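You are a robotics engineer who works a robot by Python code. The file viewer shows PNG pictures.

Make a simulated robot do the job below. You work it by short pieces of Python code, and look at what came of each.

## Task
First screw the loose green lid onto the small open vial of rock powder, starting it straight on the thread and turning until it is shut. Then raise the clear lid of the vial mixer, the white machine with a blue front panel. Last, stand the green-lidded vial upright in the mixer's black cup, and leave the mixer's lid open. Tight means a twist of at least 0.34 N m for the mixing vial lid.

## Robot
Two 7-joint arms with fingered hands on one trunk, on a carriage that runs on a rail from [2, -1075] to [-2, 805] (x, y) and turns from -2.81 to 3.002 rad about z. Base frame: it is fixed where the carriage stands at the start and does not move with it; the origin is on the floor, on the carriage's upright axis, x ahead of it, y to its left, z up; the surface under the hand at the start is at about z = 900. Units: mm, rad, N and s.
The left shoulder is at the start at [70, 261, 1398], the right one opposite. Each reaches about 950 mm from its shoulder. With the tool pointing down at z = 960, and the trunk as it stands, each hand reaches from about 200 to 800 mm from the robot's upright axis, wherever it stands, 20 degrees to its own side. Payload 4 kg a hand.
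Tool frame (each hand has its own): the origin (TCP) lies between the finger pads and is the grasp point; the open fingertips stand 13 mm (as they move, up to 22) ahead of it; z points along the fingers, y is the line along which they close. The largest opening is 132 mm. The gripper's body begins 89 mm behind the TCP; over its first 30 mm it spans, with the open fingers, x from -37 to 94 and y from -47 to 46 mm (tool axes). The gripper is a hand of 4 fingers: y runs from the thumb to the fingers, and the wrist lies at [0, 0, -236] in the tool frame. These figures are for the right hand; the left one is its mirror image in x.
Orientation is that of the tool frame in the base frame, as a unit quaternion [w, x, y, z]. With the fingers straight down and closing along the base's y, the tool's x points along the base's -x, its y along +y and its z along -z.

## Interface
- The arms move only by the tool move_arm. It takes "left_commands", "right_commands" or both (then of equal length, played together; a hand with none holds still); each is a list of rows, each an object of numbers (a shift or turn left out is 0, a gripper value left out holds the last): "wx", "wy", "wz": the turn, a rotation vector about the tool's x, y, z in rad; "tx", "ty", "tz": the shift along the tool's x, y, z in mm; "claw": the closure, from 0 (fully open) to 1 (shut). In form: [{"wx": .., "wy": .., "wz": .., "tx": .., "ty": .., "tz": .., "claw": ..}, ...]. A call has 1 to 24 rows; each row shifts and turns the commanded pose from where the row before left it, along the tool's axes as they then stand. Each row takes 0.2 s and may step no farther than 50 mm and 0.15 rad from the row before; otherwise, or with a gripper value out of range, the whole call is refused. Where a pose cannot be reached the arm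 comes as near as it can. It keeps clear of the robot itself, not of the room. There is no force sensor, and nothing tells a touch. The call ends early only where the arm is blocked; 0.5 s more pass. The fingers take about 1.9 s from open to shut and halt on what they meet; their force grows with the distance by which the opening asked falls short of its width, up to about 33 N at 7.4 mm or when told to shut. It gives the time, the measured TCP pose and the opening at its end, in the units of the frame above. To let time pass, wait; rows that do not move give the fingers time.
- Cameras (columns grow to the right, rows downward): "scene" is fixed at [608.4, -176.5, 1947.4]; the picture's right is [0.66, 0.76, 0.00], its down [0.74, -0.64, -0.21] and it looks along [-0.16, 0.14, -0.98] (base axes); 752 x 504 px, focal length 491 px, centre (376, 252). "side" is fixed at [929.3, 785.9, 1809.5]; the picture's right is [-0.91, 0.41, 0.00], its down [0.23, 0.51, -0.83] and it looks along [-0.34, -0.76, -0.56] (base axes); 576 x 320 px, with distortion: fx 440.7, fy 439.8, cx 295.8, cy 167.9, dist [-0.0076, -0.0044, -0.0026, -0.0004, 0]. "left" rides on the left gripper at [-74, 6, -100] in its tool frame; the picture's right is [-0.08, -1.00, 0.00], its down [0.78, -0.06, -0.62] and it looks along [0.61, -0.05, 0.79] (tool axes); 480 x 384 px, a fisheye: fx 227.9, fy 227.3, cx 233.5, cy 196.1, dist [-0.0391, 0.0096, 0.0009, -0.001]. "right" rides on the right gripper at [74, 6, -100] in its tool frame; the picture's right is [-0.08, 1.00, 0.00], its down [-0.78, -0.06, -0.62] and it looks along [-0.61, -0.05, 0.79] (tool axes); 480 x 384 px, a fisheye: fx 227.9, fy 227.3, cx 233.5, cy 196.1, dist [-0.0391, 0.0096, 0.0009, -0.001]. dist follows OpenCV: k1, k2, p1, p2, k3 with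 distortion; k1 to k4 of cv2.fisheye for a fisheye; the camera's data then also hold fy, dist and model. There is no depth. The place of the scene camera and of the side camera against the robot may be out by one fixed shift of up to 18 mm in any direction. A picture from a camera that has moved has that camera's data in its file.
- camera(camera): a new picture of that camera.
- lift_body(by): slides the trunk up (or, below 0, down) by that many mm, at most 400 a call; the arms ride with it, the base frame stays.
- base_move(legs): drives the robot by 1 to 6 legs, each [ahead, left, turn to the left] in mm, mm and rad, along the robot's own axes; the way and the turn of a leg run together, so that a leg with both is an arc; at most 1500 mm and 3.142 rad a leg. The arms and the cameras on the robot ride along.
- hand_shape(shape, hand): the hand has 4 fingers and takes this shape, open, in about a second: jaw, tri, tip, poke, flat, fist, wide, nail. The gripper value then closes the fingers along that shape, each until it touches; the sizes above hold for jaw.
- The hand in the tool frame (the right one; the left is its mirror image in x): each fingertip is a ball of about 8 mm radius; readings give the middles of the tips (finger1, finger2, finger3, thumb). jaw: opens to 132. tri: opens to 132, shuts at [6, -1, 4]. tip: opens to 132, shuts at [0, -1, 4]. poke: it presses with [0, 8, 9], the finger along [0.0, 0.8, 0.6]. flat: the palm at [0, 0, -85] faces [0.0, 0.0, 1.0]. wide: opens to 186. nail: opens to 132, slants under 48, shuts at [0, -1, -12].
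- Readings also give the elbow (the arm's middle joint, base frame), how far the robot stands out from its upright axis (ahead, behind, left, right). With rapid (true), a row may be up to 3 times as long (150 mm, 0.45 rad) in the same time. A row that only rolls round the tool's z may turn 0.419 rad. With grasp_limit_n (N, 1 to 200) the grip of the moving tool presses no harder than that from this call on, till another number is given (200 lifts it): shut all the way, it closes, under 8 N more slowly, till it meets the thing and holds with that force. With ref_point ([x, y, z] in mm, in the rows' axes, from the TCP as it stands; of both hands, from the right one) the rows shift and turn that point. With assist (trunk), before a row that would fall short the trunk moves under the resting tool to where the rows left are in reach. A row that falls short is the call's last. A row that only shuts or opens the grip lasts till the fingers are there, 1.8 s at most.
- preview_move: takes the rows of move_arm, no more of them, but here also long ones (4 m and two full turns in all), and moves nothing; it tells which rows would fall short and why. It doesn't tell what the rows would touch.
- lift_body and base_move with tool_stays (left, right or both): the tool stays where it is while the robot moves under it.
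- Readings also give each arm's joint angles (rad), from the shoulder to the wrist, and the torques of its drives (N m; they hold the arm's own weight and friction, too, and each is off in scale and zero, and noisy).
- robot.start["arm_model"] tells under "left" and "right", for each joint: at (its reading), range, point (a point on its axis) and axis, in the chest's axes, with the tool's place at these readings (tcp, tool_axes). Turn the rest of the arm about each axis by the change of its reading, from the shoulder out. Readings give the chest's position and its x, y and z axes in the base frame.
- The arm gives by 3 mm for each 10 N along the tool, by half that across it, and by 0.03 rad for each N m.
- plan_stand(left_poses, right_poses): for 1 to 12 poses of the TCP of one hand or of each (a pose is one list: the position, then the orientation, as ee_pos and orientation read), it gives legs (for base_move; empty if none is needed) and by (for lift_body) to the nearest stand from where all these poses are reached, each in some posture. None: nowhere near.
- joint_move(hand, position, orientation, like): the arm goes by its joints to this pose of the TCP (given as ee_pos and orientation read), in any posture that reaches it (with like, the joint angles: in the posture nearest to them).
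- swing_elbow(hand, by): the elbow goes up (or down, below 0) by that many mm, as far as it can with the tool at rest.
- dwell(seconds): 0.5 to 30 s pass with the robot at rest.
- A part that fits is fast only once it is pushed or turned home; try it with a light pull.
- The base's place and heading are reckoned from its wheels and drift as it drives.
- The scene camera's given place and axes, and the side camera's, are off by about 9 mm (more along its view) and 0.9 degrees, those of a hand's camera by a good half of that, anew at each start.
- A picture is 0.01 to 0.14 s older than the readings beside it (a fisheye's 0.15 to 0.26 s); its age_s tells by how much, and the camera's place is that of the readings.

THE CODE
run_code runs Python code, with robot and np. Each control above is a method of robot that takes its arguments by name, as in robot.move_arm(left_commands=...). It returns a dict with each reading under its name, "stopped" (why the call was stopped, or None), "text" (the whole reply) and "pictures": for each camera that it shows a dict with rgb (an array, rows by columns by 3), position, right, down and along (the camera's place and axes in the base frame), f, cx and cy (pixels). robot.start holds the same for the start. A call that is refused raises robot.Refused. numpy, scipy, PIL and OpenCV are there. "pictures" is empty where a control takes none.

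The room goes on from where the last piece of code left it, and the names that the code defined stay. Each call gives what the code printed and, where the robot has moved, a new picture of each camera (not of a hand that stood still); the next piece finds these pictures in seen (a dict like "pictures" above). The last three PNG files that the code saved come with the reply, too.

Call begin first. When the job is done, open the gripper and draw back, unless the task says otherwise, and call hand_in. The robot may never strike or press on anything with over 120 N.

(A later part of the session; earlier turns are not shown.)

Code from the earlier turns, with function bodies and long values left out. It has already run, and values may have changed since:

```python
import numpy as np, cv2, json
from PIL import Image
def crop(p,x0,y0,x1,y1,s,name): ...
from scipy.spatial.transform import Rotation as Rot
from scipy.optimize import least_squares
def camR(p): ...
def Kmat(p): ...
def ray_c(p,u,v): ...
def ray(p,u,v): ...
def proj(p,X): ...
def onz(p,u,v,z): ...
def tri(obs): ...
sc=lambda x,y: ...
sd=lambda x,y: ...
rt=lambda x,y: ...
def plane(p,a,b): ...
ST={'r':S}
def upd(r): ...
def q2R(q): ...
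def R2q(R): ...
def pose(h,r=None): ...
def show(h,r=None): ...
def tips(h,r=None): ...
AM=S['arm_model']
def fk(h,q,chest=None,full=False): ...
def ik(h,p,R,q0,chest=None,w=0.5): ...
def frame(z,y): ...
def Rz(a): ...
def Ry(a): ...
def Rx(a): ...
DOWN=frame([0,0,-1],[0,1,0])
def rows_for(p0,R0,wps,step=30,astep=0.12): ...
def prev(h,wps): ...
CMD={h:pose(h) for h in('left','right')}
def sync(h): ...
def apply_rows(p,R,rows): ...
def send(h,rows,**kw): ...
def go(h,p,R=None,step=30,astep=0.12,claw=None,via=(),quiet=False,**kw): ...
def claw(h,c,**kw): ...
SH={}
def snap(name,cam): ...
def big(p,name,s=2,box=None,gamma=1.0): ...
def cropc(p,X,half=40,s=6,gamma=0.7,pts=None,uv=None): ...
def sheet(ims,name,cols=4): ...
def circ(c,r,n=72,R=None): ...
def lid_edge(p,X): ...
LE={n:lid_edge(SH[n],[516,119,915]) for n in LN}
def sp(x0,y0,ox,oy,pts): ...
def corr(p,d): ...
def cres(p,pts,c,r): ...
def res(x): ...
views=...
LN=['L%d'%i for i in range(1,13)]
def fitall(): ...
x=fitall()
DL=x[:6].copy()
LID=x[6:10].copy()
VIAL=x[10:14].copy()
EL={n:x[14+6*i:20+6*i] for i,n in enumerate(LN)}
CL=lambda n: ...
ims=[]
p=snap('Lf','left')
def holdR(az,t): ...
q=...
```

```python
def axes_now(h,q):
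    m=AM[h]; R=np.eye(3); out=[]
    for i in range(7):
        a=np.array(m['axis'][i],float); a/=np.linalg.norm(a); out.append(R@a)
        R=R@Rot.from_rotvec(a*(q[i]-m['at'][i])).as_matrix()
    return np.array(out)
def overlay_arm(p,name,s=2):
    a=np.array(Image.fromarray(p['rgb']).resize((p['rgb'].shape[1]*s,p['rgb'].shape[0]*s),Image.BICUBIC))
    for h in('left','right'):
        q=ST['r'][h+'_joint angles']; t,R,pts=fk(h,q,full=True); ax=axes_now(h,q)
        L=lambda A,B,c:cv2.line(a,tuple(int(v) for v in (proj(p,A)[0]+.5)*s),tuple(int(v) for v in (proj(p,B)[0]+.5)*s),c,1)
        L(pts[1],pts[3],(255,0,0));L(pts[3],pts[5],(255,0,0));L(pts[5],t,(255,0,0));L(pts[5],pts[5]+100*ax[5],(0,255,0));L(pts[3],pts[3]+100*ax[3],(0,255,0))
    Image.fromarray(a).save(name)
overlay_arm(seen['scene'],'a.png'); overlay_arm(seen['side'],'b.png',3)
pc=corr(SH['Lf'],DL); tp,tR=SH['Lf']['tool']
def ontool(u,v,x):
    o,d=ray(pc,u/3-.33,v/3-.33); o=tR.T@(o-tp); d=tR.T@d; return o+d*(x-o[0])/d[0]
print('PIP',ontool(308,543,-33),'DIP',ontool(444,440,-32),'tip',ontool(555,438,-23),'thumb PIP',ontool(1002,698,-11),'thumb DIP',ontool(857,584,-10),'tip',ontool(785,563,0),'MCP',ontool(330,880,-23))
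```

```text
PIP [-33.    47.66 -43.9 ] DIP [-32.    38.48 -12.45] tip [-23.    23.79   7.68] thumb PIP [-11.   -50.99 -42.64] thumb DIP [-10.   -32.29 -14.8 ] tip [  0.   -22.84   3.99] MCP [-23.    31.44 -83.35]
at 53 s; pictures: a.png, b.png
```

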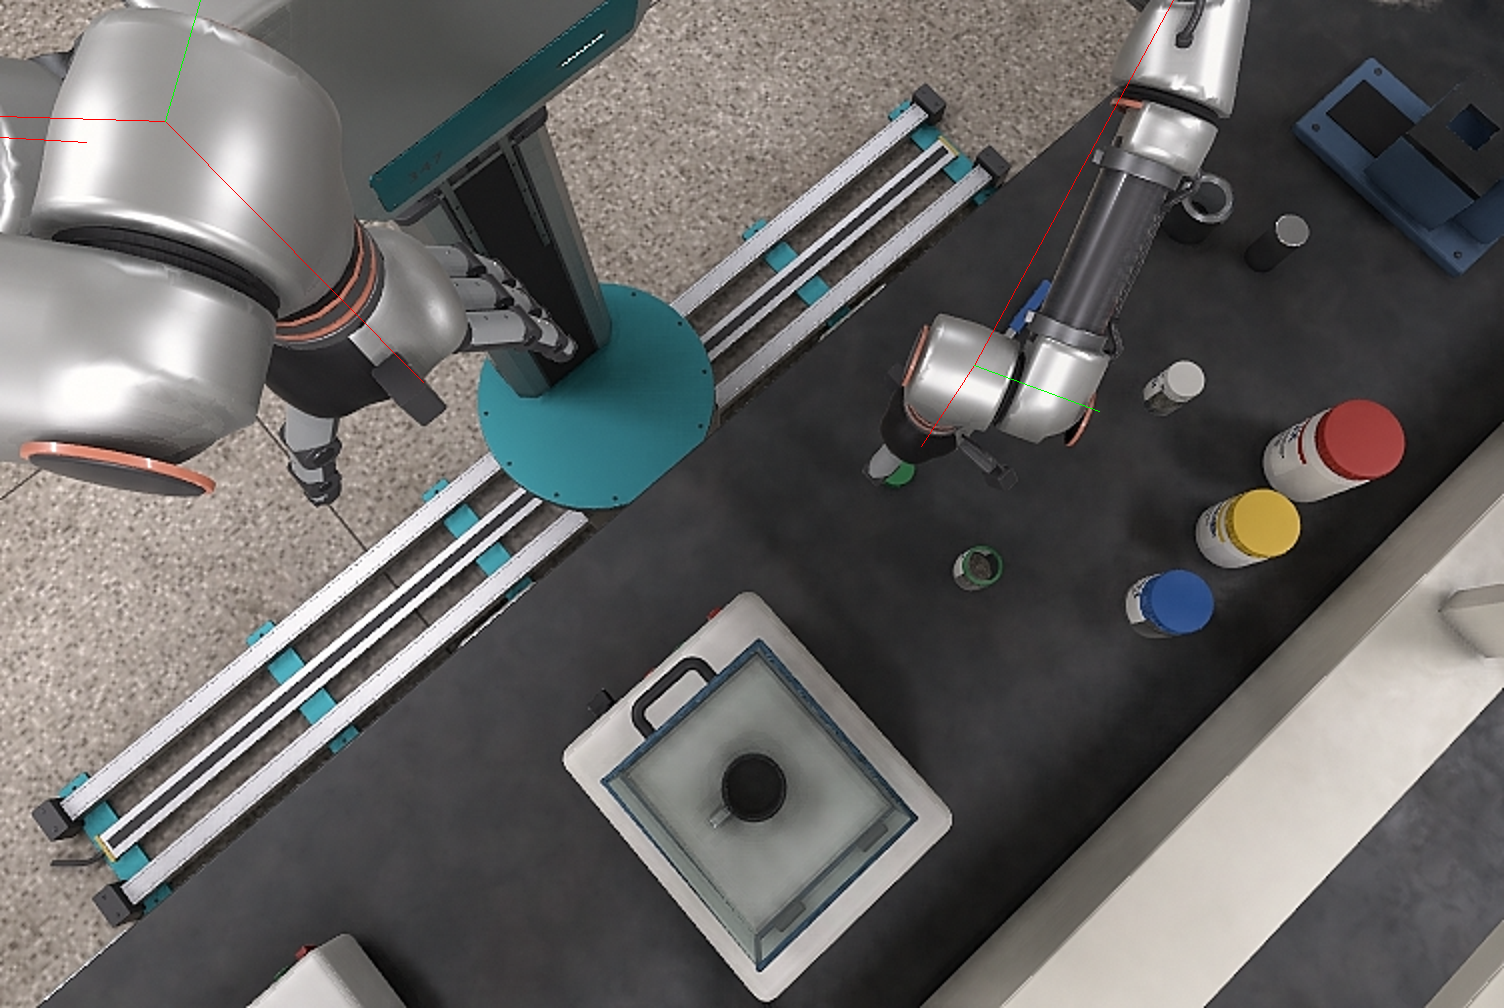

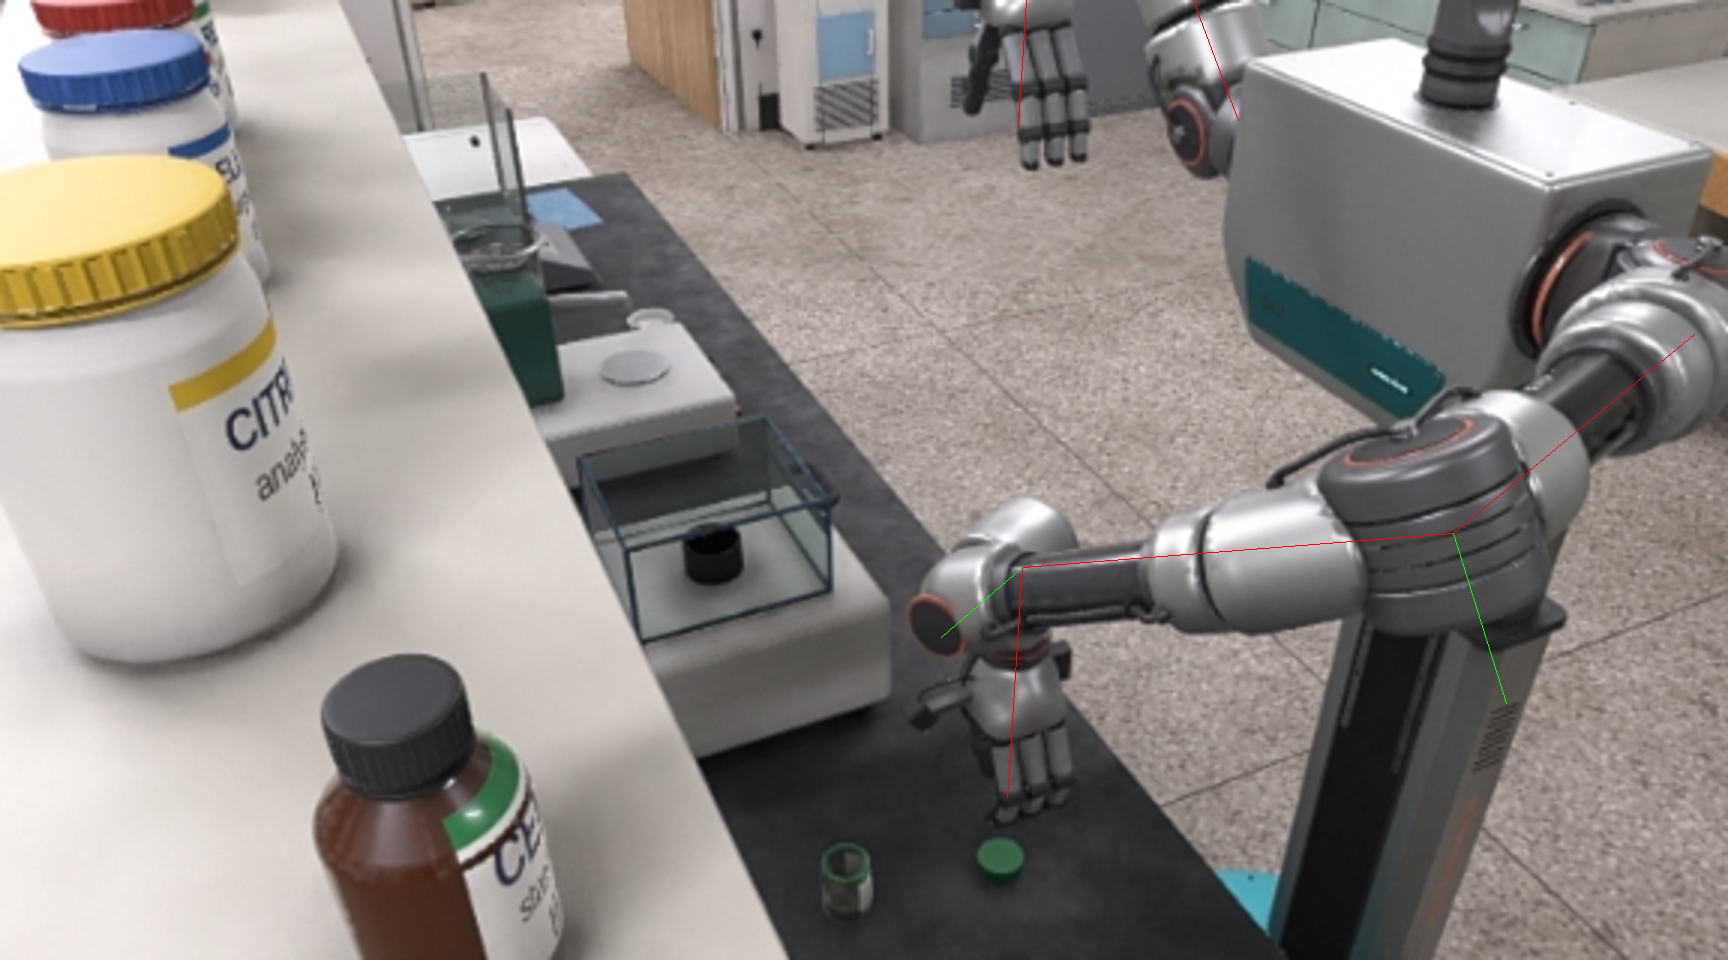

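```python
def box_d(P,lo,hi):
    d=np.maximum(np.maximum(lo-P,P-hi),0); out=np.linalg.norm(d,axis=-1)
    ins=np.min(np.minimum(P-lo,hi-P),axis=-1); return np.where(out>0,out,-ins)
OBS={'table':(np.array([345,-2000,700.]),np.array([1000,2000,901.])),
     'mixer':(np.array([495,-325,900.]),np.array([810,-95,1050.])),
     'hood':(np.array([530,-300,1040.]),np.array([760,-120,1155.])),
     'shelf':(np.array([820,-2000,1330.]),np.array([1200,2000,1600.]))}
def spheres(h,q,chest=None):
    t,R,pts=fk(h,q,chest,True); ax=axes_now(h,q); off=ax[5]*(1 if h=='left' else -1); w=pts[5]; e=pts[3]; out=[]
    for s in np.linspace(.3,1,5): out.append([*(pts[1]+s*(e-pts[1])),58])
    out+=[[*(e+25*ax[3]),68],[*(e-25*ax[3]),68]]
    for s in np.linspace(0.2,1,7): out.append([*(e+s*(w+58*off-e)),48])
    out+=[[*w,48],[*(w+30*off),45]]
    for s in (60,100): out.append([*(w+s*R[:,2]),42])
    return np.array(out),off
def clear(h,q,chest=None):
    sp_,off=spheres(h,q,chest)
    return {k:round(float(np.min(box_d(sp_[:,:3],*b)-sp_[:,3]))) for k,b in OBS.items()}
def postures(h,p,R,chest,n=40,seed=0):
    rng=np.random.default_rng(seed); rg=np.array(AM[h]['range']); out=[]
    for i in range(n):
        q,e=ik(h,np.array(p,float),R,rng.uniform(rg[:,0]+.1,rg[:,1]-.1),chest,w=0.2)
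        if e<0.5: out.append(q)
    return out
for dy,cz in ((0,1300),(100,1300),(100,1398)):
  for az in (10,30):
    ch=[0,dy,cz]; R=holdR(az,10); print('dy',dy,'cz',cz,'az',az)
    Q=postures('right',[654,107,936],R,ch,n=24)
    for q in sorted(Q,key=lambda q:fk('right',q,ch,True)[2][3][1]):
        rg=np.array(AM['right']['range']); m=np.min(np.minimum(q-rg[:,0],rg[:,1]-q))
        if m>0.12: print('  ',q,'elb',fk('right',q,ch,True)[2][3].round(),'off',spheres('right',q,ch)[1],clear('right',q,ch))
```

```text
dy 0 cz 1300 az 10
   [ 0.46 -0.02 -0.94  1.56  2.39  0.92 -0.49] elb [ 252. -229.  975.] off [ 0.23 -0.44  0.87] {'table': 17, 'mixer': 76, 'hood': 121, 'shelf': 433}
dy 0 cz 1300 az 30
   [ 0.87  0.23 -1.7   1.35 -0.79 -0.77 -2.77] elb [ 351. -316. 1060.] off [ 0.04 -0.4  -0.92] {'table': -25, 'mixer': 11, 'hood': 83, 'shelf': 424}
   [ 0.96  0.23 -1.83  1.36 -0.75 -0.83 -2.67] elb [ 369. -315. 1082.] off [ 0.09 -0.47 -0.88] {'table': -23, 'mixer': 5, 'hood': 71, 'shelf': 424}
   [ 0.16 -0.23 -0.3   1.4  -2.6   0.3  -2.29] elb [ 158. -167.  949.] off [ 0.28 -0.71 -0.65] {'table': -10, 'mixer': 4, 'hood': 89, 'shelf': 424}
   [ 0.16 -0.23 -0.3   1.39 -2.6   0.3  -2.3 ] elb [ 158. -166.  949.] off [ 0.27 -0.7  -0.66] {'table': -10, 'mixer': 4, 'hood': 89, 'shelf': 424}
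   [ 0.15 -0.27 -0.26  1.38 -2.52  0.3  -2.43] elb [ 152. -154.  951.] off [ 0.22 -0.63 -0.74] {'table': -15, 'mixer': 9, 'hood': 97, 'shelf': 424}
dy 100 cz 1300 az 10
   [ 0.84  0.32 -1.72  1.5  -0.67 -1.17 -2.82] elb [ 338. -247. 1054.] off [-0.11 -0.34 -0.93] {'table': -26, 'mixer': 63, 'hood': 106, 'shelf': 433}
   [ 0.79  0.31 -1.65  1.5  -0.71 -1.14 -2.86] elb [ 326. -246. 1041.] off [-0.12 -0.3  -0.95] {'table': -27, 'mixer': 69, 'hood': 118, 'shelf': 433}
   [ 0.49  0.26 -0.98  1.76  2.53  0.95 -0.43] elb [ 259. -232.  985.] off [ 0.23 -0.38  0.9 ] {'table': 17, 'mixer': 76, 'hood': 120, 'shelf': 433}
dy 100 cz 1300 az 30
   [ 0.86  0.48 -1.68  1.51 -0.9  -0.7  -2.68] elb [ 331. -304. 1073.] off [ 0.09 -0.46 -0.88] {'table': -23, 'mixer': 11, 'hood': 83, 'shelf': 424}
   [ 1.44  0.26 -2.22  1.76  2.7   1.1   0.62] elb [ 430. -234. 1232.] off [-0.17  0.58  0.8 ] {'table': 17, 'mixer': 32, 'hood': 46, 'shelf': 323}
   [ 0.25  0.18 -0.8   1.56 -0.58 -0.33  2.46] elb [ 182. -204.  946.] off [-0.43  0.48 -0.77] {'table': -16, 'mixer': 48, 'hood': 101, 'shelf': 424}
   [ 0.19  0.09 -0.7   1.59 -0.38 -0.33  2.15] elb [ 163. -176.  938.] off [-0.5   0.68 -0.54] {'table': -5, 'mixer': 48, 'hood': 101, 'shelf': 424}
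   [ 0.16  0.03 -0.32  1.53 -2.44  0.34 -2.2 ] elb [ 158. -161.  936.] off [ 0.32 -0.75 -0.58] {'table': -8, 'mixer': 1, 'hood': 84, 'shelf': 424}
   [ 0.15  0.01 -0.31  1.53 -2.42  0.35 -2.24] elb [ 155. -157.  936.] off [ 0.3  -0.73 -0.61] {'table': -10, 'mixer': 2, 'hood': 86, 'shelf': 424}
   [ 0.14 -0.01 -0.29  1.53 -2.39  0.35 -2.3 ] elb [ 152. -149.  935.] off [ 0.27 -0.71 -0.65] {'table': -11, 'mixer': 4, 'hood': 89, 'shelf': 424}
dy 100 cz 1398 az 10
   [ 0.69  0.22 -1.68  1.16 -0.9  -1.02 -2.61] elb [ 304. -214. 1111.] off [-0.06 -0.52 -0.85] {'table': -21, 'mixer': 75, 'hood': 122, 'shelf': 433}
   [ 0.61  0.22 -1.54  1.15 -0.98 -0.96 -2.67] elb [ 284. -211. 1096.] off [-0.07 -0.48 -0.88] {'table': -23, 'mixer': 82, 'hood': 132, 'shelf': 433}
   [ 0.9   0.2  -2.03  1.2  -0.67 -1.18 -2.44] elb [ 351. -206. 1156.] off [-0.02 -0.66 -0.76] {'table': -16, 'mixer': 57, 'hood': 96, 'shelf': 412}
   [ 0.48  0.18 -1.28  1.14 -1.15 -0.83 -2.76] elb [ 248. -199. 1072.] off [-0.09 -0.4  -0.91] {'table': -25, 'mixer': 94, 'hood': 151, 'shelf': 433}
   [ 0.38  0.17 -0.95  1.5   2.26  0.76 -0.23] elb [ 224. -199. 1060.] off [ 0.21 -0.19  0.96] {'table': 17, 'mixer': 93, 'hood': 136, 'shelf': 433}
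   [ 1.09  0.12 -2.03  1.42  2.72  1.31  0.51] elb [ 394. -178. 1212.] off [0.07 0.5  0.86] {'table': 17, 'mixer': 74, 'hood': 78, 'shelf': 358}
   [ 0.2  -0.02 -0.68  1.12 -1.63 -0.47 -2.86] elb [ 168. -135. 1038.] off [-0.12 -0.31 -0.95] {'table': -27, 'mixer': 114, 'hood': 173, 'shelf': 433}
   [ 0.11 -0.15 -0.4   1.14 -1.99 -0.28 -2.76] elb [ 140.  -95. 1037.] off [-0.09 -0.4  -0.91] {'table': -25, 'mixer': 110, 'hood': 173, 'shelf': 433}
   [ 0.05 -0.23 -0.2   1.44  2.62  0.15 -1.25] elb [ 119.  -72. 1038.] off [ 0.22 -0.93  0.31] {'table': 17, 'mixer': 74, 'hood': 120, 'shelf': 433}
   [ 0.06 -0.25 -0.18  1.21 -2.54 -0.11 -2.39] elb [ 124.  -65. 1041.] off [-0.01 -0.69 -0.72] {'table': -14, 'mixer': 92, 'hood': 161, 'shelf': 433}
dy 100 cz 1398 az 30
   [ 0.72  0.37 -1.59  1.16 -1.3  -0.6  -2.34] elb [ 306. -267. 1128.] off [ 0.25 -0.68 -0.69] {'table': -12, 'mixer': 4, 'hood': 71, 'shelf': 424}
   [ 0.81  0.37 -1.75  1.17 -1.21 -0.68 -2.3 ] elb [ 325. -266. 1146.] off [ 0.27 -0.7  -0.66] {'table': -10, 'mixer': 1, 'hood': 63, 'shelf': 424}
   [ 0.86  0.36 -1.84  1.17 -1.16 -0.72 -2.27] elb [ 336. -264. 1156.] off [ 0.29 -0.72 -0.63] {'table': -9, 'mixer': -2, 'hood': 58, 'shelf': 424}
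   [ 0.55  0.34 -1.28  1.16 -1.49 -0.43 -2.4 ] elb [ 267. -258. 1096.] off [ 0.23 -0.65 -0.73] {'table': -14, 'mixer': 8, 'hood': 83, 'shelf': 424}
   [ 0.39  0.27 -0.93  1.16 -1.82 -0.23 -2.35] elb [ 226. -236. 1067.] off [ 0.25 -0.67 -0.69] {'table': -12, 'mixer': 6, 'hood': 88, 'shelf': 424}
   [ 1.21  0.2  -2.22  1.5   2.52  1.06  0.72] elb [ 409. -212. 1249.] off [-0.21  0.63  0.74] {'table': 17, 'mixer': 44, 'hood': 60, 'shelf': 338}
   [ 0.11 -0.07 -0.53  1.35 -0.1  -0.08  1.66] elb [ 138. -119. 1033.] off [-0.51  0.85 -0.09] {'table': 17, 'mixer': 48, 'hood': 101, 'shelf': 424}
   [ 0.09 -0.24 -0.13  1.16 -1.48  0.31  2.74] elb [ 132.  -68. 1041.] off [-0.33  0.26 -0.91] {'table': -25, 'mixer': 48, 'hood': 101, 'shelf': 424}
at 53 s; pictures: none, as the robot has not moved
```

```python
CMD['left']=(CMD['left'][0]+np.array([0.3,-1.8,0]),Rot.from_rotvec(np.radians([0.05,0.15,0.03])).as_matrix()@CMD['left'][1])
claw('left',0.58)
r=go('left',[519.5,124.5,940],DOWN,step=20)
r=go('left',[519.5,124.5,921],DOWN,step=6)
robot.dwell(seconds=0.5)
p=snap('Lg0','left'); pc=corr(p,DL)
print(tips('left'))
sheet([cropc(pc,LID[:3],half=100,s=5,pts=[(circ(LID[:3],LID[3],36),(255,0,0)),(tips('left'),(255,255,0))])],'a.png')
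print(ST['r']['left_joint torques'])
```

```text
left opening 54.9 [[-22.9, 35.1, 5.2], [-0.3, 35.2, 4.6], [22.7, 34.5, 5.4], [-0.3, -37.1, 3.4]]
left at [521.1 124.5 941.8] err [1.6 0.  1.8] rot err deg [-0.11  0.11  0.11] open 55.3 q [1.55, 0.389, -2.183, 1.48, -1.527, 0.951, -0.485] chest z 1394.1
left at [519.8 124.6 923. ] err [0.3 0.1 2. ] rot err deg [-0.11  0.    0.11] open 55.3 q [1.515, 0.379, -2.189, 1.45, -1.545, 0.93, -0.489] chest z 1394.1
[[542.63 159.74 917.73]
 [520.03 159.79 918.33]
 [497.03 159.04 917.53]
 [520.17  87.49 919.67]]
[21.02, 2.03, 6.78, -1.03, 0.25, 0.11, -0.21]
at 56 s; pictures: scene, left, side, a.png
```

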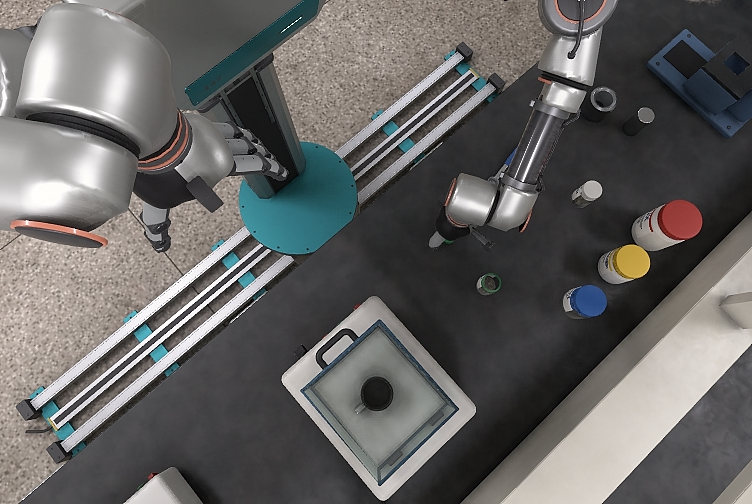

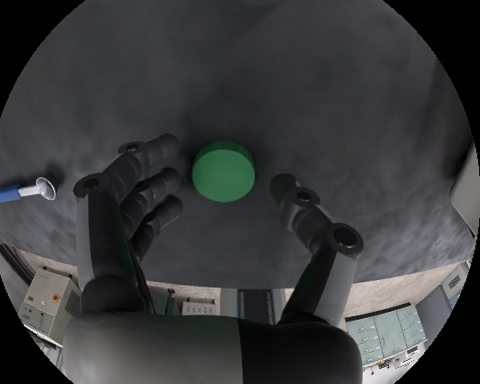

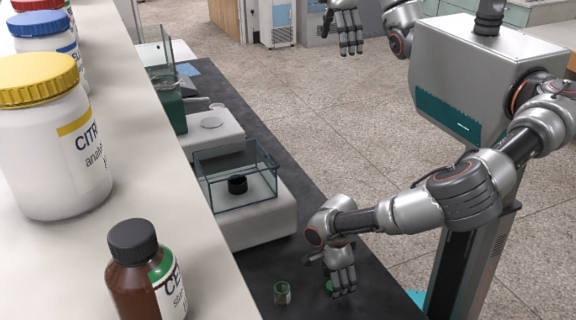

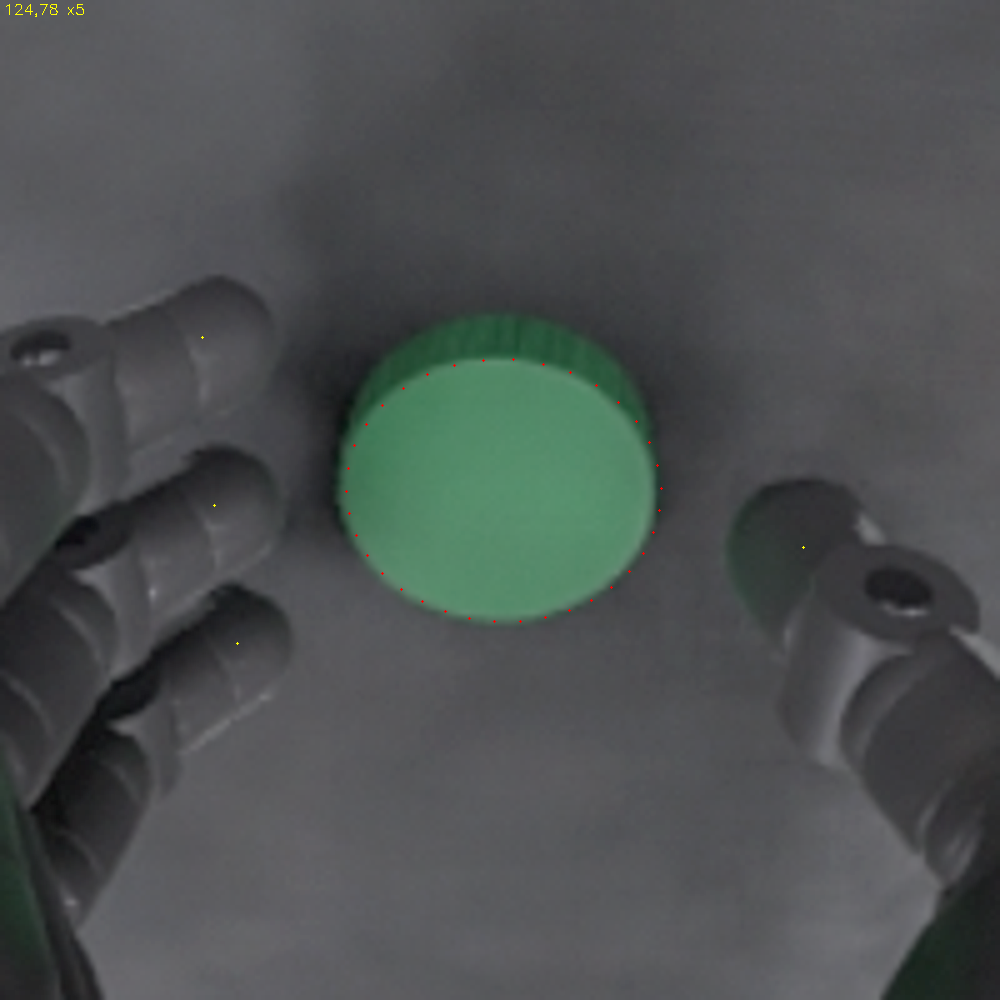

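```python
def jac(h,q):
    t,R,pts=fk(h,q,full=True); ax=axes_now(h,q)
    return np.r_[np.cross(ax,t-pts).T/1000,ax.T]
def tq(h,n=3):
    T=[];P=[]
    for i in range(n):
        r=upd(robot.dwell(seconds=0.5)); T.append(r[h+'_joint torques']); P.append(r[h+'_ee_pos'])
    return np.mean(T,0),np.mean(P,0)
def wrench(h,dT):
    J=jac(h,ST['r'][h+'_joint angles']); W=np.array([1,1,1,1,4,4,4.])
    A=np.r_[J.T*W[:,None],np.diag([0.01,0.01,0.01,0.3,0.3,0.3])]
    return -np.linalg.lstsq(A,np.r_[dT*W,np.zeros(6)],rcond=None)[0]
T0=None
for z in (919,917.5,916,915,914,913):
    go('left',[519.5,124.5,z],DOWN,quiet=True); T,Pm=tq('left',2)
    if T0 is None: T0=T
    F=wrench('left',T-T0)
    print(z,Pm,T,'F',F,np.array(ST['r']['left_fingertips'])[:,2],ST['r']['chest position'][2])
    if F[2]>3: break
```

```text
919 [519.55 125.   919.8 ] [20.92  2.33  6.88 -1.48  0.33  0.21 -0.24] F [-0. -0. -0. -0. -0. -0.] [5.2 4.6 5.4 3.4] 1394.1
917.5 [518.55 124.75 917.95] [20.77  2.34  6.82 -1.33  0.33  0.2  -0.24] F [ 0.46 -0.15  0.02  0.06  0.09  0.  ] [5.2 4.6 5.4 3.4] 1394.1
916 [519.15 123.8  917.2 ] [20.82  2.38  6.79 -1.46  0.33  0.19 -0.27] F [ 0.   -0.18  0.18  0.08 -0.03  0.03] [5.2 4.6 5.4 3.4] 1394.1
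915 [518.1 124.9 915.6] [20.66  2.08  6.85 -1.42  0.34  0.2  -0.26] F [-0.07  0.51  0.55 -0.09 -0.04  0.02] [5.2 4.6 5.4 3.4] 1394.1
914 [518.8 124.8 915.5] [20.09  2.22  6.54 -1.43  0.28  0.22 -0.27] F [-0.    0.26  1.63 -0.05 -0.05  0.02] [5.2 4.6 5.4 3.4] 1394.1
913 [519.85 124.05 914.85] [19.44  2.38  6.14 -1.86  0.08  0.26 -0.27] F [-1.05  0.37  3.71 -0.16 -0.2   0.02] [5.2 4.9 5.7 3.4] 1394.1
at 66 s; pictures: scene, left, side
```

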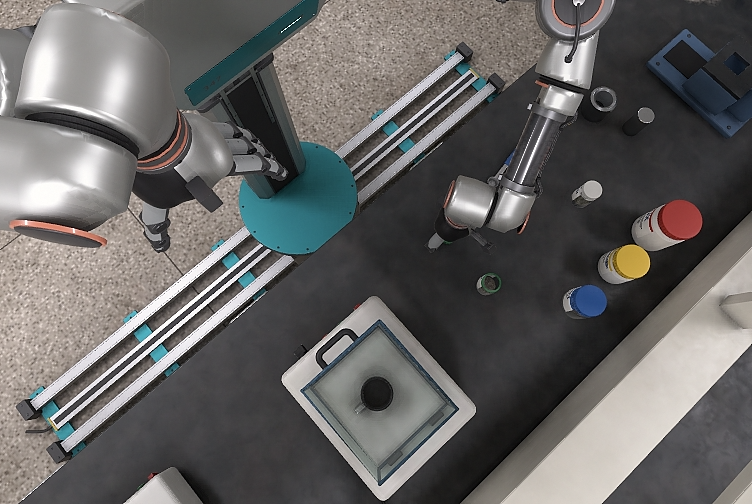

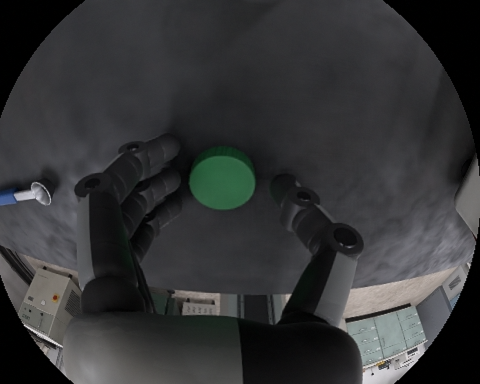

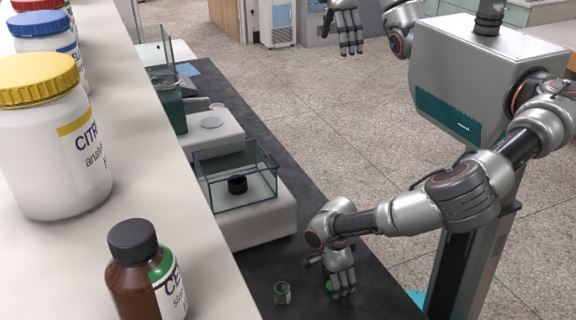

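```python
go('left',[519.5,124.5,915.2],DOWN)
r=claw('left',1.0,grasp_limit_n=7)
robot.dwell(seconds=1.0); T,Pm=tq('left',2); print(Pm,T,wrench('left',T-T0),ST['r']['left_fingertips'],ST['r']['left_opening'])
p=snap('Lg1','left'); pc=corr(p,DL)
sheet([cropc(pc,LID[:3],half=100,s=5,pts=[(circ(LID[:3],LID[3],36),(255,0,0)),(tips('left'),(255,255,0))])],'a.png')
```

```text
left at [518.9 124.6 915.2] err [-0.6  0.1  0. ] rot err deg [-0.11  0.11  0.23] open 55.8 q [1.501, 0.374, -2.19, 1.438, -1.552, 0.923, -0.49] chest z 1394.0
left opening 30.5 [[-23.2, 17.8, 4.7], [0.6, 27.8, 4.3], [23.5, 13.7, 6.4], [0.1, -29.9, 3.9]]
[518.85 124.45 915.3 ] [20.57  1.91  6.93 -1.46  0.33  0.21 -0.23] [-0.25  1.03  0.84 -0.24 -0.06 -0.01] [[-22.9, 12.6, 5.0], [0.1, 25.5, 4.2], [22.9, 8.5, 6.1], [-0.1, -28.6, 3.9]] 26.9
at 70 s; pictures: scene, left, side, a.png
```

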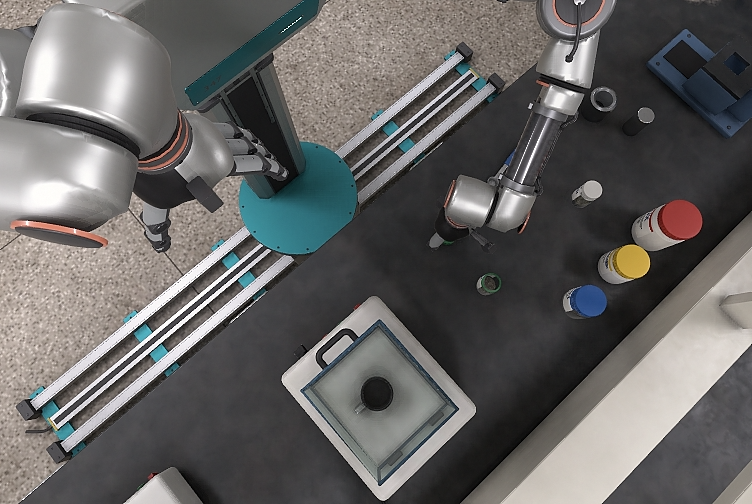

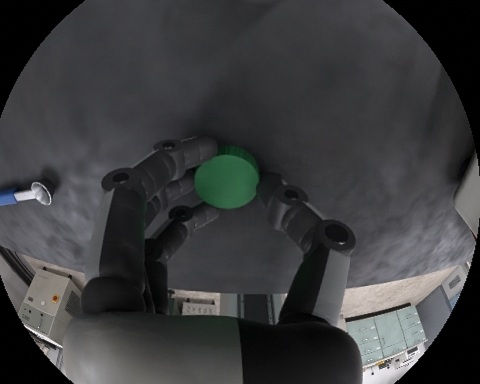

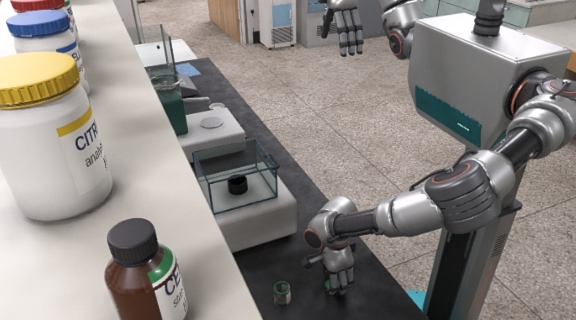

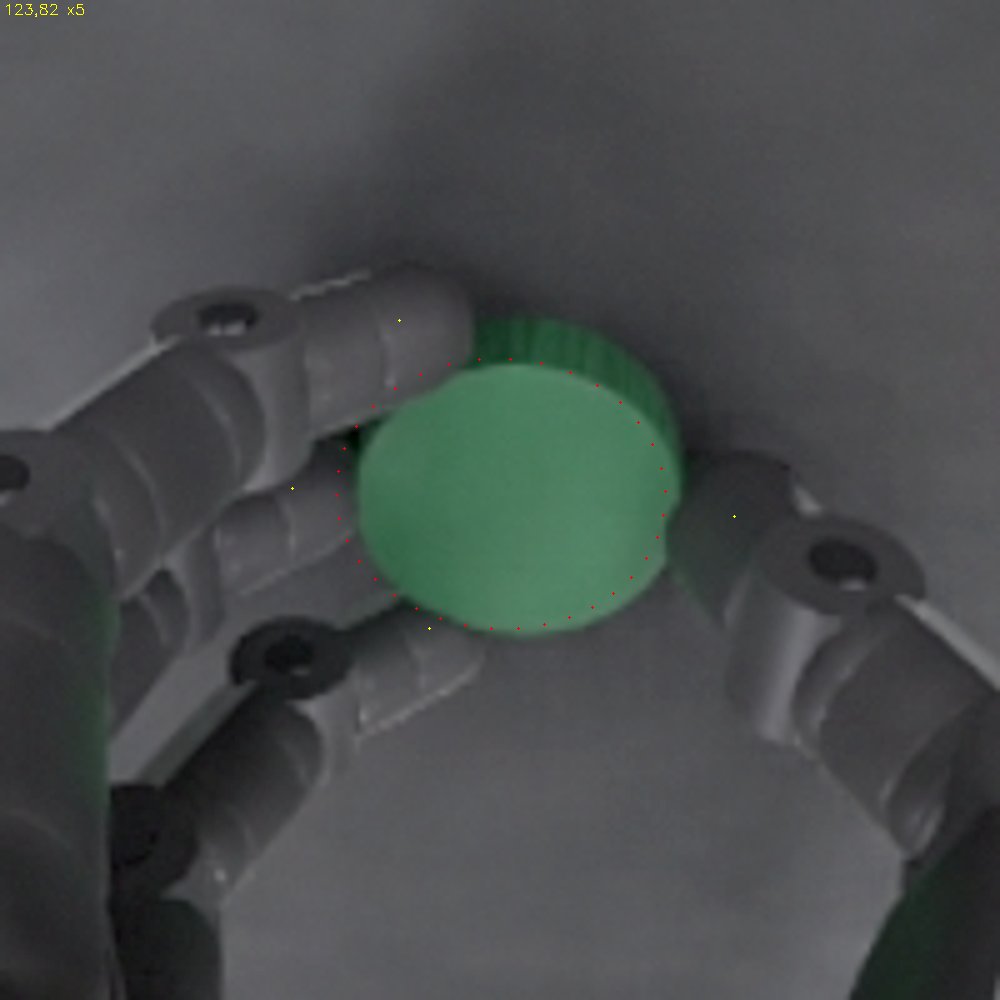

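```python
r=claw('left',1.0,grasp_limit_n=14); r=upd(robot.dwell(seconds=1.0)); print(r['left_fingertips'])
pa=snap('Lg2','left')
go('left',[519.5,124.5,935],DOWN,step=4)
go('left',[519.5,124.5,1000],DOWN,step=20); r=upd(robot.dwell(seconds=0.5)); print(r['left_fingertips'])
pb=snap('Lg3','left')
# nominal camera in the tool frame (mean of all shots), with the fitted mounting error
def toolcam(cam,d,names):
    ps=[];Rs=[]
    for n in names:
        p=SH[n];tp,tR=p['tool'];ps.append(tR.T@(p['position']-tp));Rs.append(tR.T@camR(p))
    q=dict(SH[names[0]]);q['position']=np.mean(ps,0);Rm=Rot.from_matrix(np.array(Rs)).mean().as_matrix();q['right'],q['down'],q['along']=Rm.T
    return corr(q,d)
TL=toolcam('left',DL,LN); print(TL['position'],camR(TL).T)
def intool(p,T): q=dict(T);q['rgb']=p['rgb'];return q
c=np.array([0,-1.8,2.3])
sheet([cropc(intool(p,TL),c,half=60,s=8,pts=[(circ(c,19.6,36),(255,0,0)),(circ(c+[0,0,12],19.9,36),(255,255,0))]) for p in(pa,pb)],'a.png')
```

```text
left opening 26.4 [[-22.9, 12.6, 5.0], [-0.8, 24.2, 5.2], [22.5, 9.1, 5.2], [-0.1, -28.6, 3.9]]
[[-22.9, 12.6, 5.0], [-0.8, 24.2, 5.2], [22.5, 9.1, 5.2], [0.4, -28.3, 2.9]]
left at [519.  124.7 936.4] err [-0.5  0.2  1.4] rot err deg [-0.11  0.11  0.11] open 26.9 q [1.538, 0.384, -2.192, 1.471, -1.534, 0.934, -0.483] chest z 1398.5
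left at [ 518.3  124.3 1001.2] err [-1.2 -0.2  1.2] rot err deg [-0.11  0.    0.23] open 26.9 q [1.648, 0.428, -2.15, 1.573, -1.491, 1.021, -0.468] chest z 1398.5
[[-22.9, 12.6, 5.0], [0.0, 25.0, 4.5], [23.0, 9.5, 5.2], [-0.3, -27.8, 2.4]]
[ -79.71    1.51 -107.77] [[-0.08 -1.   -0.01]
 [ 0.78 -0.06 -0.62]
 [ 0.62 -0.06  0.78]]
at 75 s; pictures: scene, left, side, a.png
```

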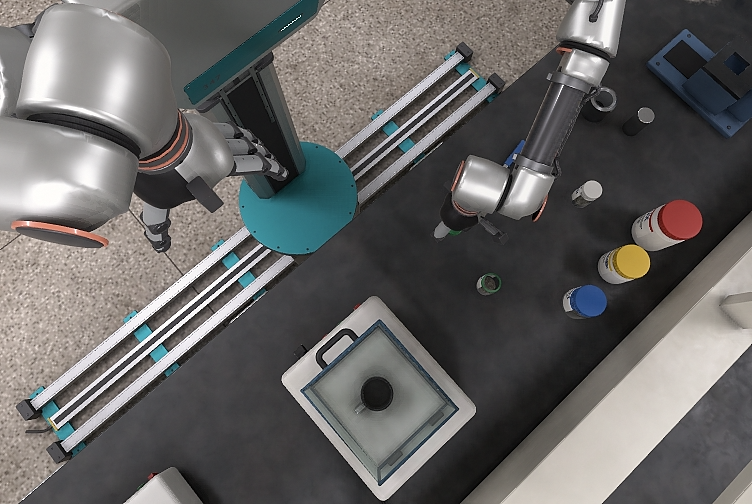

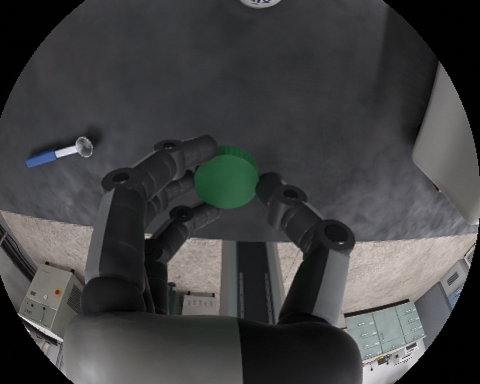

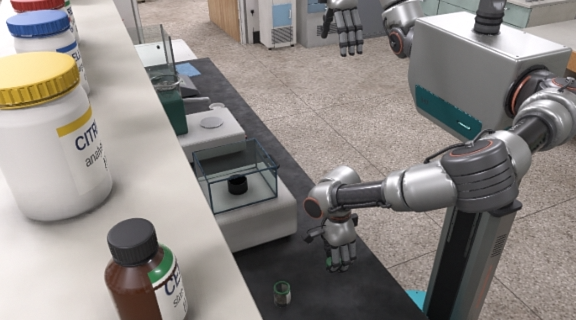

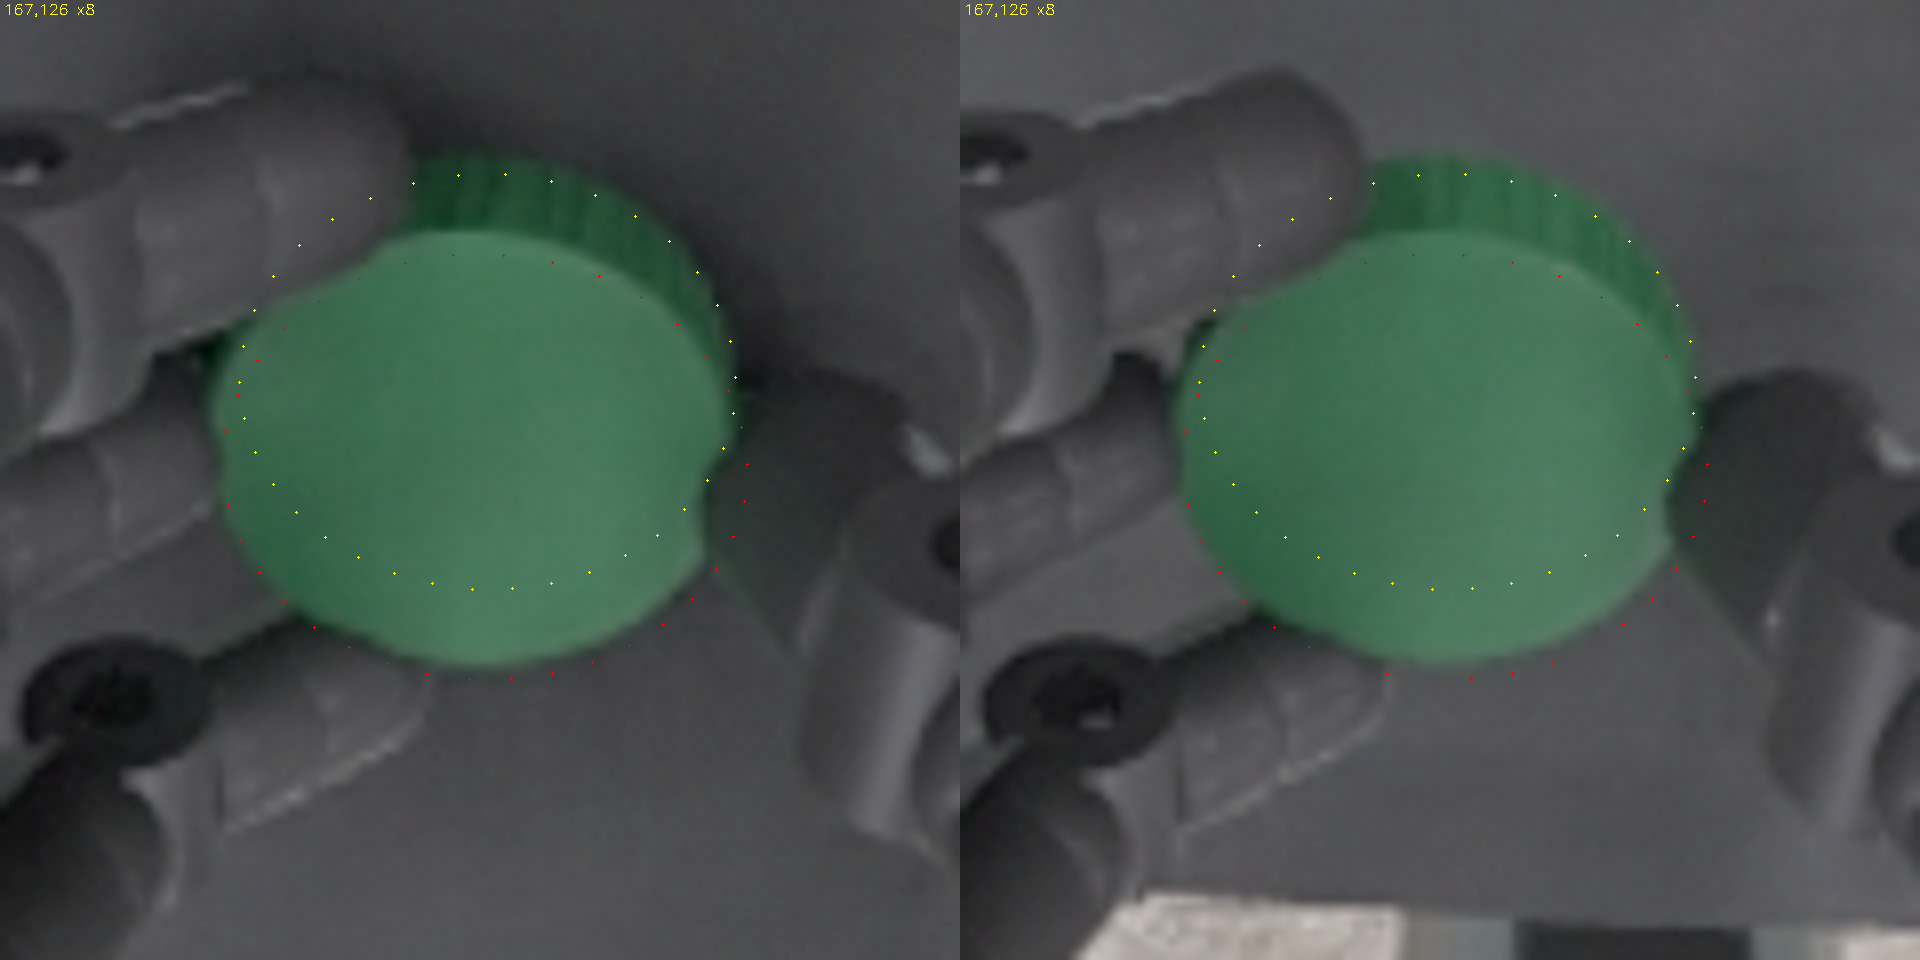

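```python
go('left',[540,300,1130],DOWN,via=[([520,125,1100],DOWN)])
ch=ST['r']['chest position']; print(ch)
for az in (10,20):
  R=holdR(az,10)
  for q0 in ([0.45,0.0,-0.95,1.3,2.3,0.8,-0.3],[0.8,0.0,-1.5,1.3,2.5,1.0,0.1]):
    q,e=ik('right',np.array([654,107,936.]),R,q0); print(az,q,round(e,2),fk('right',q,full=True)[2][3].round(),spheres('right',q)[1],clear('right',q))
qn=np.array(ST['r']['right_joint angles'])
for tgt,t in (([480,-200,1400],10),([450,-250,1380],30),([520,-150,1330],20)):
    R=holdR(20,t)
    Q=postures('right',tgt,R,ch,n=30)
    for q in Q:
        if q[1]<1.57 and q[5]>0 and q[4]>0:
            P=np.array([fk('right',qn+(q-qn)*s)[0] for s in np.linspace(0,1,21)])
            print(tgt,q,fk('right',q,full=True)[2][3].round(),P.min(0).round(),P.max(0).round())
```

```text
left at [ 539.1  299.7 1128.7] err [-0.9 -0.3 -1.3] rot err deg [-0.11  0.11  0.11] open 26.5 q [1.911, 0.873, -2.157, 1.669, -1.374, 1.234, -0.869] chest z 1398.1
[0.4, -0.9, 1398.1]
10 [ 0.43 -0.08 -0.99  1.27  2.13  0.8  -0.17] 0.0 [ 240. -208. 1070.] [ 0.2  -0.14  0.97] {'table': 17, 'mixer': 90, 'hood': 133, 'shelf': 433}
10 [ 0.75 -0.02 -1.5   1.22  2.43  1.1   0.13] 0.0 [ 325. -224. 1127.] [0.15 0.16 0.98] {'table': 17, 'mixer': 70, 'hood': 110, 'shelf': 433}
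20 [ 0.46  0.03 -1.01  1.33  2.26  0.62 -0.23] 0.0 [ 250. -245. 1070.] [ 0.24 -0.16  0.96] {'table': 17, 'mixer': 58, 'hood': 101, 'shelf': 427}
20 [ 0.79  0.08 -1.54  1.3   2.44  0.93  0.15] 0.0 [ 336. -259. 1134.] [0.11 0.2  0.97] {'table': 17, 'mixer': 51, 'hood': 89, 'shelf': 430}
at 77 s; pictures: scene, left, side
```

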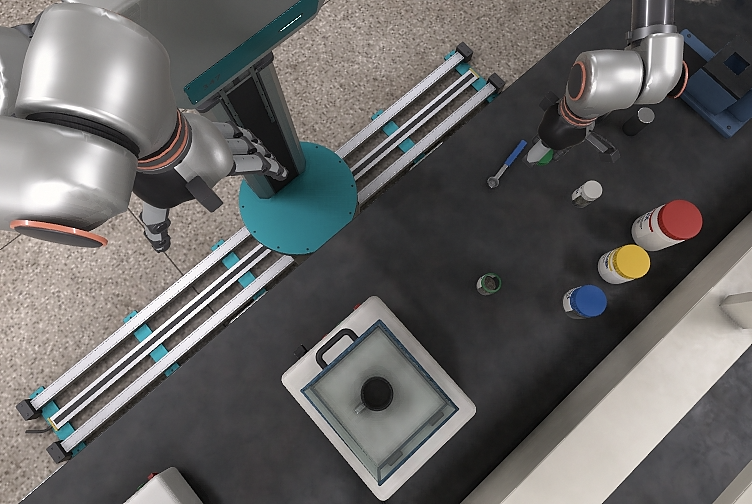

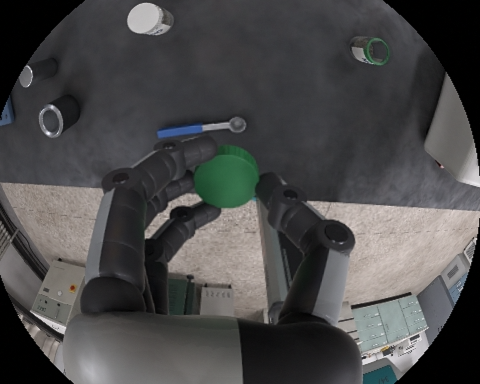

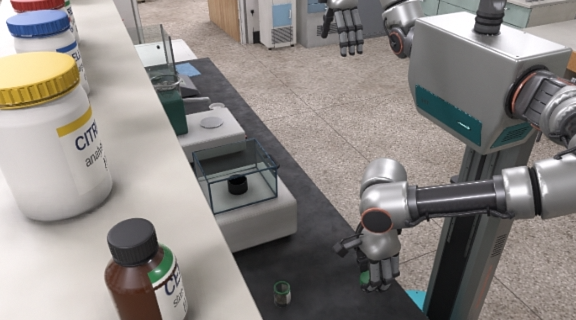

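```python
def follow(h,q,wps,n=8,pr=True):
    p0,R0=fk(h,q); out=[]
    for p1,R1 in wps:
        p1=np.array(p1,float); rv=Rot.from_matrix(R0.T@R1).as_rotvec()
        for s in np.linspace(0,1,n+1)[1:]:
            q,e=ik(h,p0+(p1-p0)*s,R0@Rot.from_rotvec(rv*s).as_matrix(),q); out.append(q)
        if pr: print(p1,q,round(e,1),'elb',fk(h,q,full=True)[2][3].round(),'off',spheres(h,q)[1],clear(h,q))
        p0,R0=p1,R1
    return out
qh,e=ik('right',np.array([654,107,936.]),holdR(15,10),[0.55,0.0,-1.15,1.3,2.25,0.8,-0.1])
Qs=follow('right',qh,[([580,87,950],holdR(15,10)),([580,60,1100],holdR(15,10)),([620,0,1260],holdR(15,10)),([620,-100,1340],holdR(15,15))])
for q in (Qs[15],Qs[23],Qs[31]):
    print('to',q)
    for s in np.linspace(0,1,9):
        qq=qn+(q-qn)*s; t,R,pts=fk('right',qq,full=True); print('   ',t.round(),pts[5].round(),pts[3].round(),clear('right',qq))
```

```text
[580.  87. 950.] [ 0.42  0.14 -1.19  1.6   2.27  0.95 -0.2 ] 0.0 elb [ 232. -285. 1062.] off [ 0.22 -0.15  0.96] {'table': 31, 'mixer': 112, 'hood': 157, 'shelf': 471}
[ 580.   60. 1100.] [ 0.54  0.25 -1.11  2.01  2.61  1.17 -0.53] 0.0 elb [ 273. -327. 1091.] off [ 0.28 -0.45  0.85] {'table': 129, 'mixer': 106, 'hood': 124, 'shelf': 381}
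[ 620.    0. 1260.] [ 0.36 -0.05 -0.5   2.19  2.84  1.18 -1.29] 16.7 elb [ 228. -227. 1061.] off [ 0.22 -0.93  0.29] {'table': 126, 'mixer': 178, 'hood': 124, 'shelf': 296}
[ 620. -100. 1340.] [ 0.46 -0.38 -0.13  2.34  2.84  1.53 -1.82] 41.5 elb [ 252. -120. 1104.] off [ 0.   -0.98 -0.18] {'table': 146, 'mixer': 173, 'hood': 183, 'shelf': 291}
to [ 0.54  0.25 -1.11  2.01  2.61  1.17 -0.53]
    [ 361. -195. 1446.] [ 361. -196. 1682.] [ 147. -452. 1711.] {'table': 584, 'mixer': 507, 'hood': 418, 'shelf': 380}
    [ 339. -199. 1501.] [ 383. -336. 1688.] [ 117. -539. 1645.] {'table': 570, 'mixer': 531, 'hood': 441, 'shelf': 369}
    [ 351. -244. 1578.] [ 401. -468. 1630.] [  99. -601. 1553.] {'table': 547, 'mixer': 505, 'hood': 424, 'shelf': 365}
    [ 394. -346. 1619.] [ 423. -555. 1512.] [  97. -632. 1446.] {'table': 507, 'mixer': 419, 'hood': 352, 'shelf': 349}
    [ 468. -460. 1573.] [ 450. -564. 1361.] [ 113. -628. 1336.] {'table': 390, 'mixer': 305, 'hood': 254, 'shelf': 321}
    [ 561. -505. 1438.] [ 472. -483. 1220.] [ 146. -591. 1237.] {'table': 271, 'mixer': 177, 'hood': 135, 'shelf': 269}
    [ 644. -419. 1269.] [ 474. -333. 1129.] [ 189. -523. 1158.] {'table': 180, 'mixer': 34, 'hood': 15, 'shelf': 267}
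    [ 665. -205. 1141.] [ 437. -156. 1105.] [ 234. -433. 1109.] {'table': 156, 'mixer': 23, 'hood': -45, 'shelf': 313}
    [ 580.   60. 1100.] [ 355.   -0. 1141.] [ 273. -327. 1091.] {'table': 129, 'mixer': 106, 'hood': 124, 'shelf': 381}
to [ 0.36 -0.05 -0.5   2.19  2.84  1.18 -1.29]
    [ 361. -195. 1446.] [ 361. -196. 1682.] [ 147. -452. 1711.] {'table': 584, 'mixer': 507, 'hood': 418, 'shelf': 380}
    [ 322. -186. 1513.] [ 373. -331. 1693.] [ 121. -547. 1634.] {'table': 566, 'mixer': 528, 'hood': 453, 'shelf': 377}
    [ 316. -236. 1611.] [ 387. -459. 1641.] [ 104. -611. 1529.] {'table': 540, 'mixer': 511, 'hood': 430, 'shelf': 375}
    [ 344. -361. 1667.] [ 407. -543. 1530.] [ 101. -635. 1408.] {'table': 471, 'mixer': 432, 'hood': 363, 'shelf': 365}
    [ 409. -505. 1621.] [ 434. -551. 1390.] [ 113. -616. 1287.] {'table': 360, 'mixer': 332, 'hood': 273, 'shelf': 338}
    [ 505. -573. 1476.] [ 461. -472. 1267.] [ 139. -558. 1180.] {'table': 262, 'mixer': 216, 'hood': 168, 'shelf': 299}
    [ 607. -492. 1306.] [ 471. -329. 1202.] [ 172. -466. 1102.] {'table': 188, 'mixer': 106, 'hood': 33, 'shelf': 262}
    [ 662. -269. 1214.] [ 448. -168. 1216.] [ 205. -351. 1061.] {'table': 143, 'mixer': 123, 'hood': 18, 'shelf': 262}
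    [ 618.    5. 1259.] [ 388.  -38. 1295.] [ 228. -227. 1061.] {'table': 126, 'mixer': 178, 'hood': 124, 'shelf': 296}
to [ 0.46 -0.38 -0.13  2.34  2.84  1.53 -1.82]
    [ 361. -195. 1446.] [ 361. -196. 1682.] [ 147. -452. 1711.] {'table': 584, 'mixer': 507, 'hood': 418, 'shelf': 380}
    [ 299. -189. 1522.] [ 358. -333. 1700.] [ 117. -556. 1624.] {'table': 564, 'mixer': 527, 'hood': 467, 'shelf': 390}
    [ 260. -249. 1626.] [ 360. -461. 1654.] [ 100. -620. 1504.] {'table': 534, 'mixer': 507, 'hood': 448, 'shelf': 396}
    [ 252. -391. 1683.] [ 376. -543. 1551.] [ 102. -633. 1368.] {'table': 433, 'mixer': 458, 'hood': 388, 'shelf': 396}
    [ 292. -554. 1631.] [ 409. -548. 1426.] [ 125. -596. 1238.] {'table': 313, 'mixer': 365, 'hood': 307, 'shelf': 363}
    [ 390. -638. 1482.] [ 447. -470. 1326.] [ 163. -512. 1136.] {'table': 212, 'mixer': 266, 'hood': 207, 'shelf': 325}
    [ 521. -565. 1322.] [ 468. -338. 1289.] [ 205. -393. 1075.] {'table': 146, 'mixer': 191, 'hood': 105, 'shelf': 289}
    [ 621. -349. 1259.] [ 451. -199. 1326.] [ 239. -256. 1064.] {'table': 126, 'mixer': 176, 'hood': 101, 'shelf': 257}
    [ 616.  -89. 1343.] [ 391. -102. 1413.] [ 252. -120. 1104.] {'table': 146, 'mixer': 173, 'hood': 183, 'shelf': 291}
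at 77 s; pictures: none, as the robot has not moved
```

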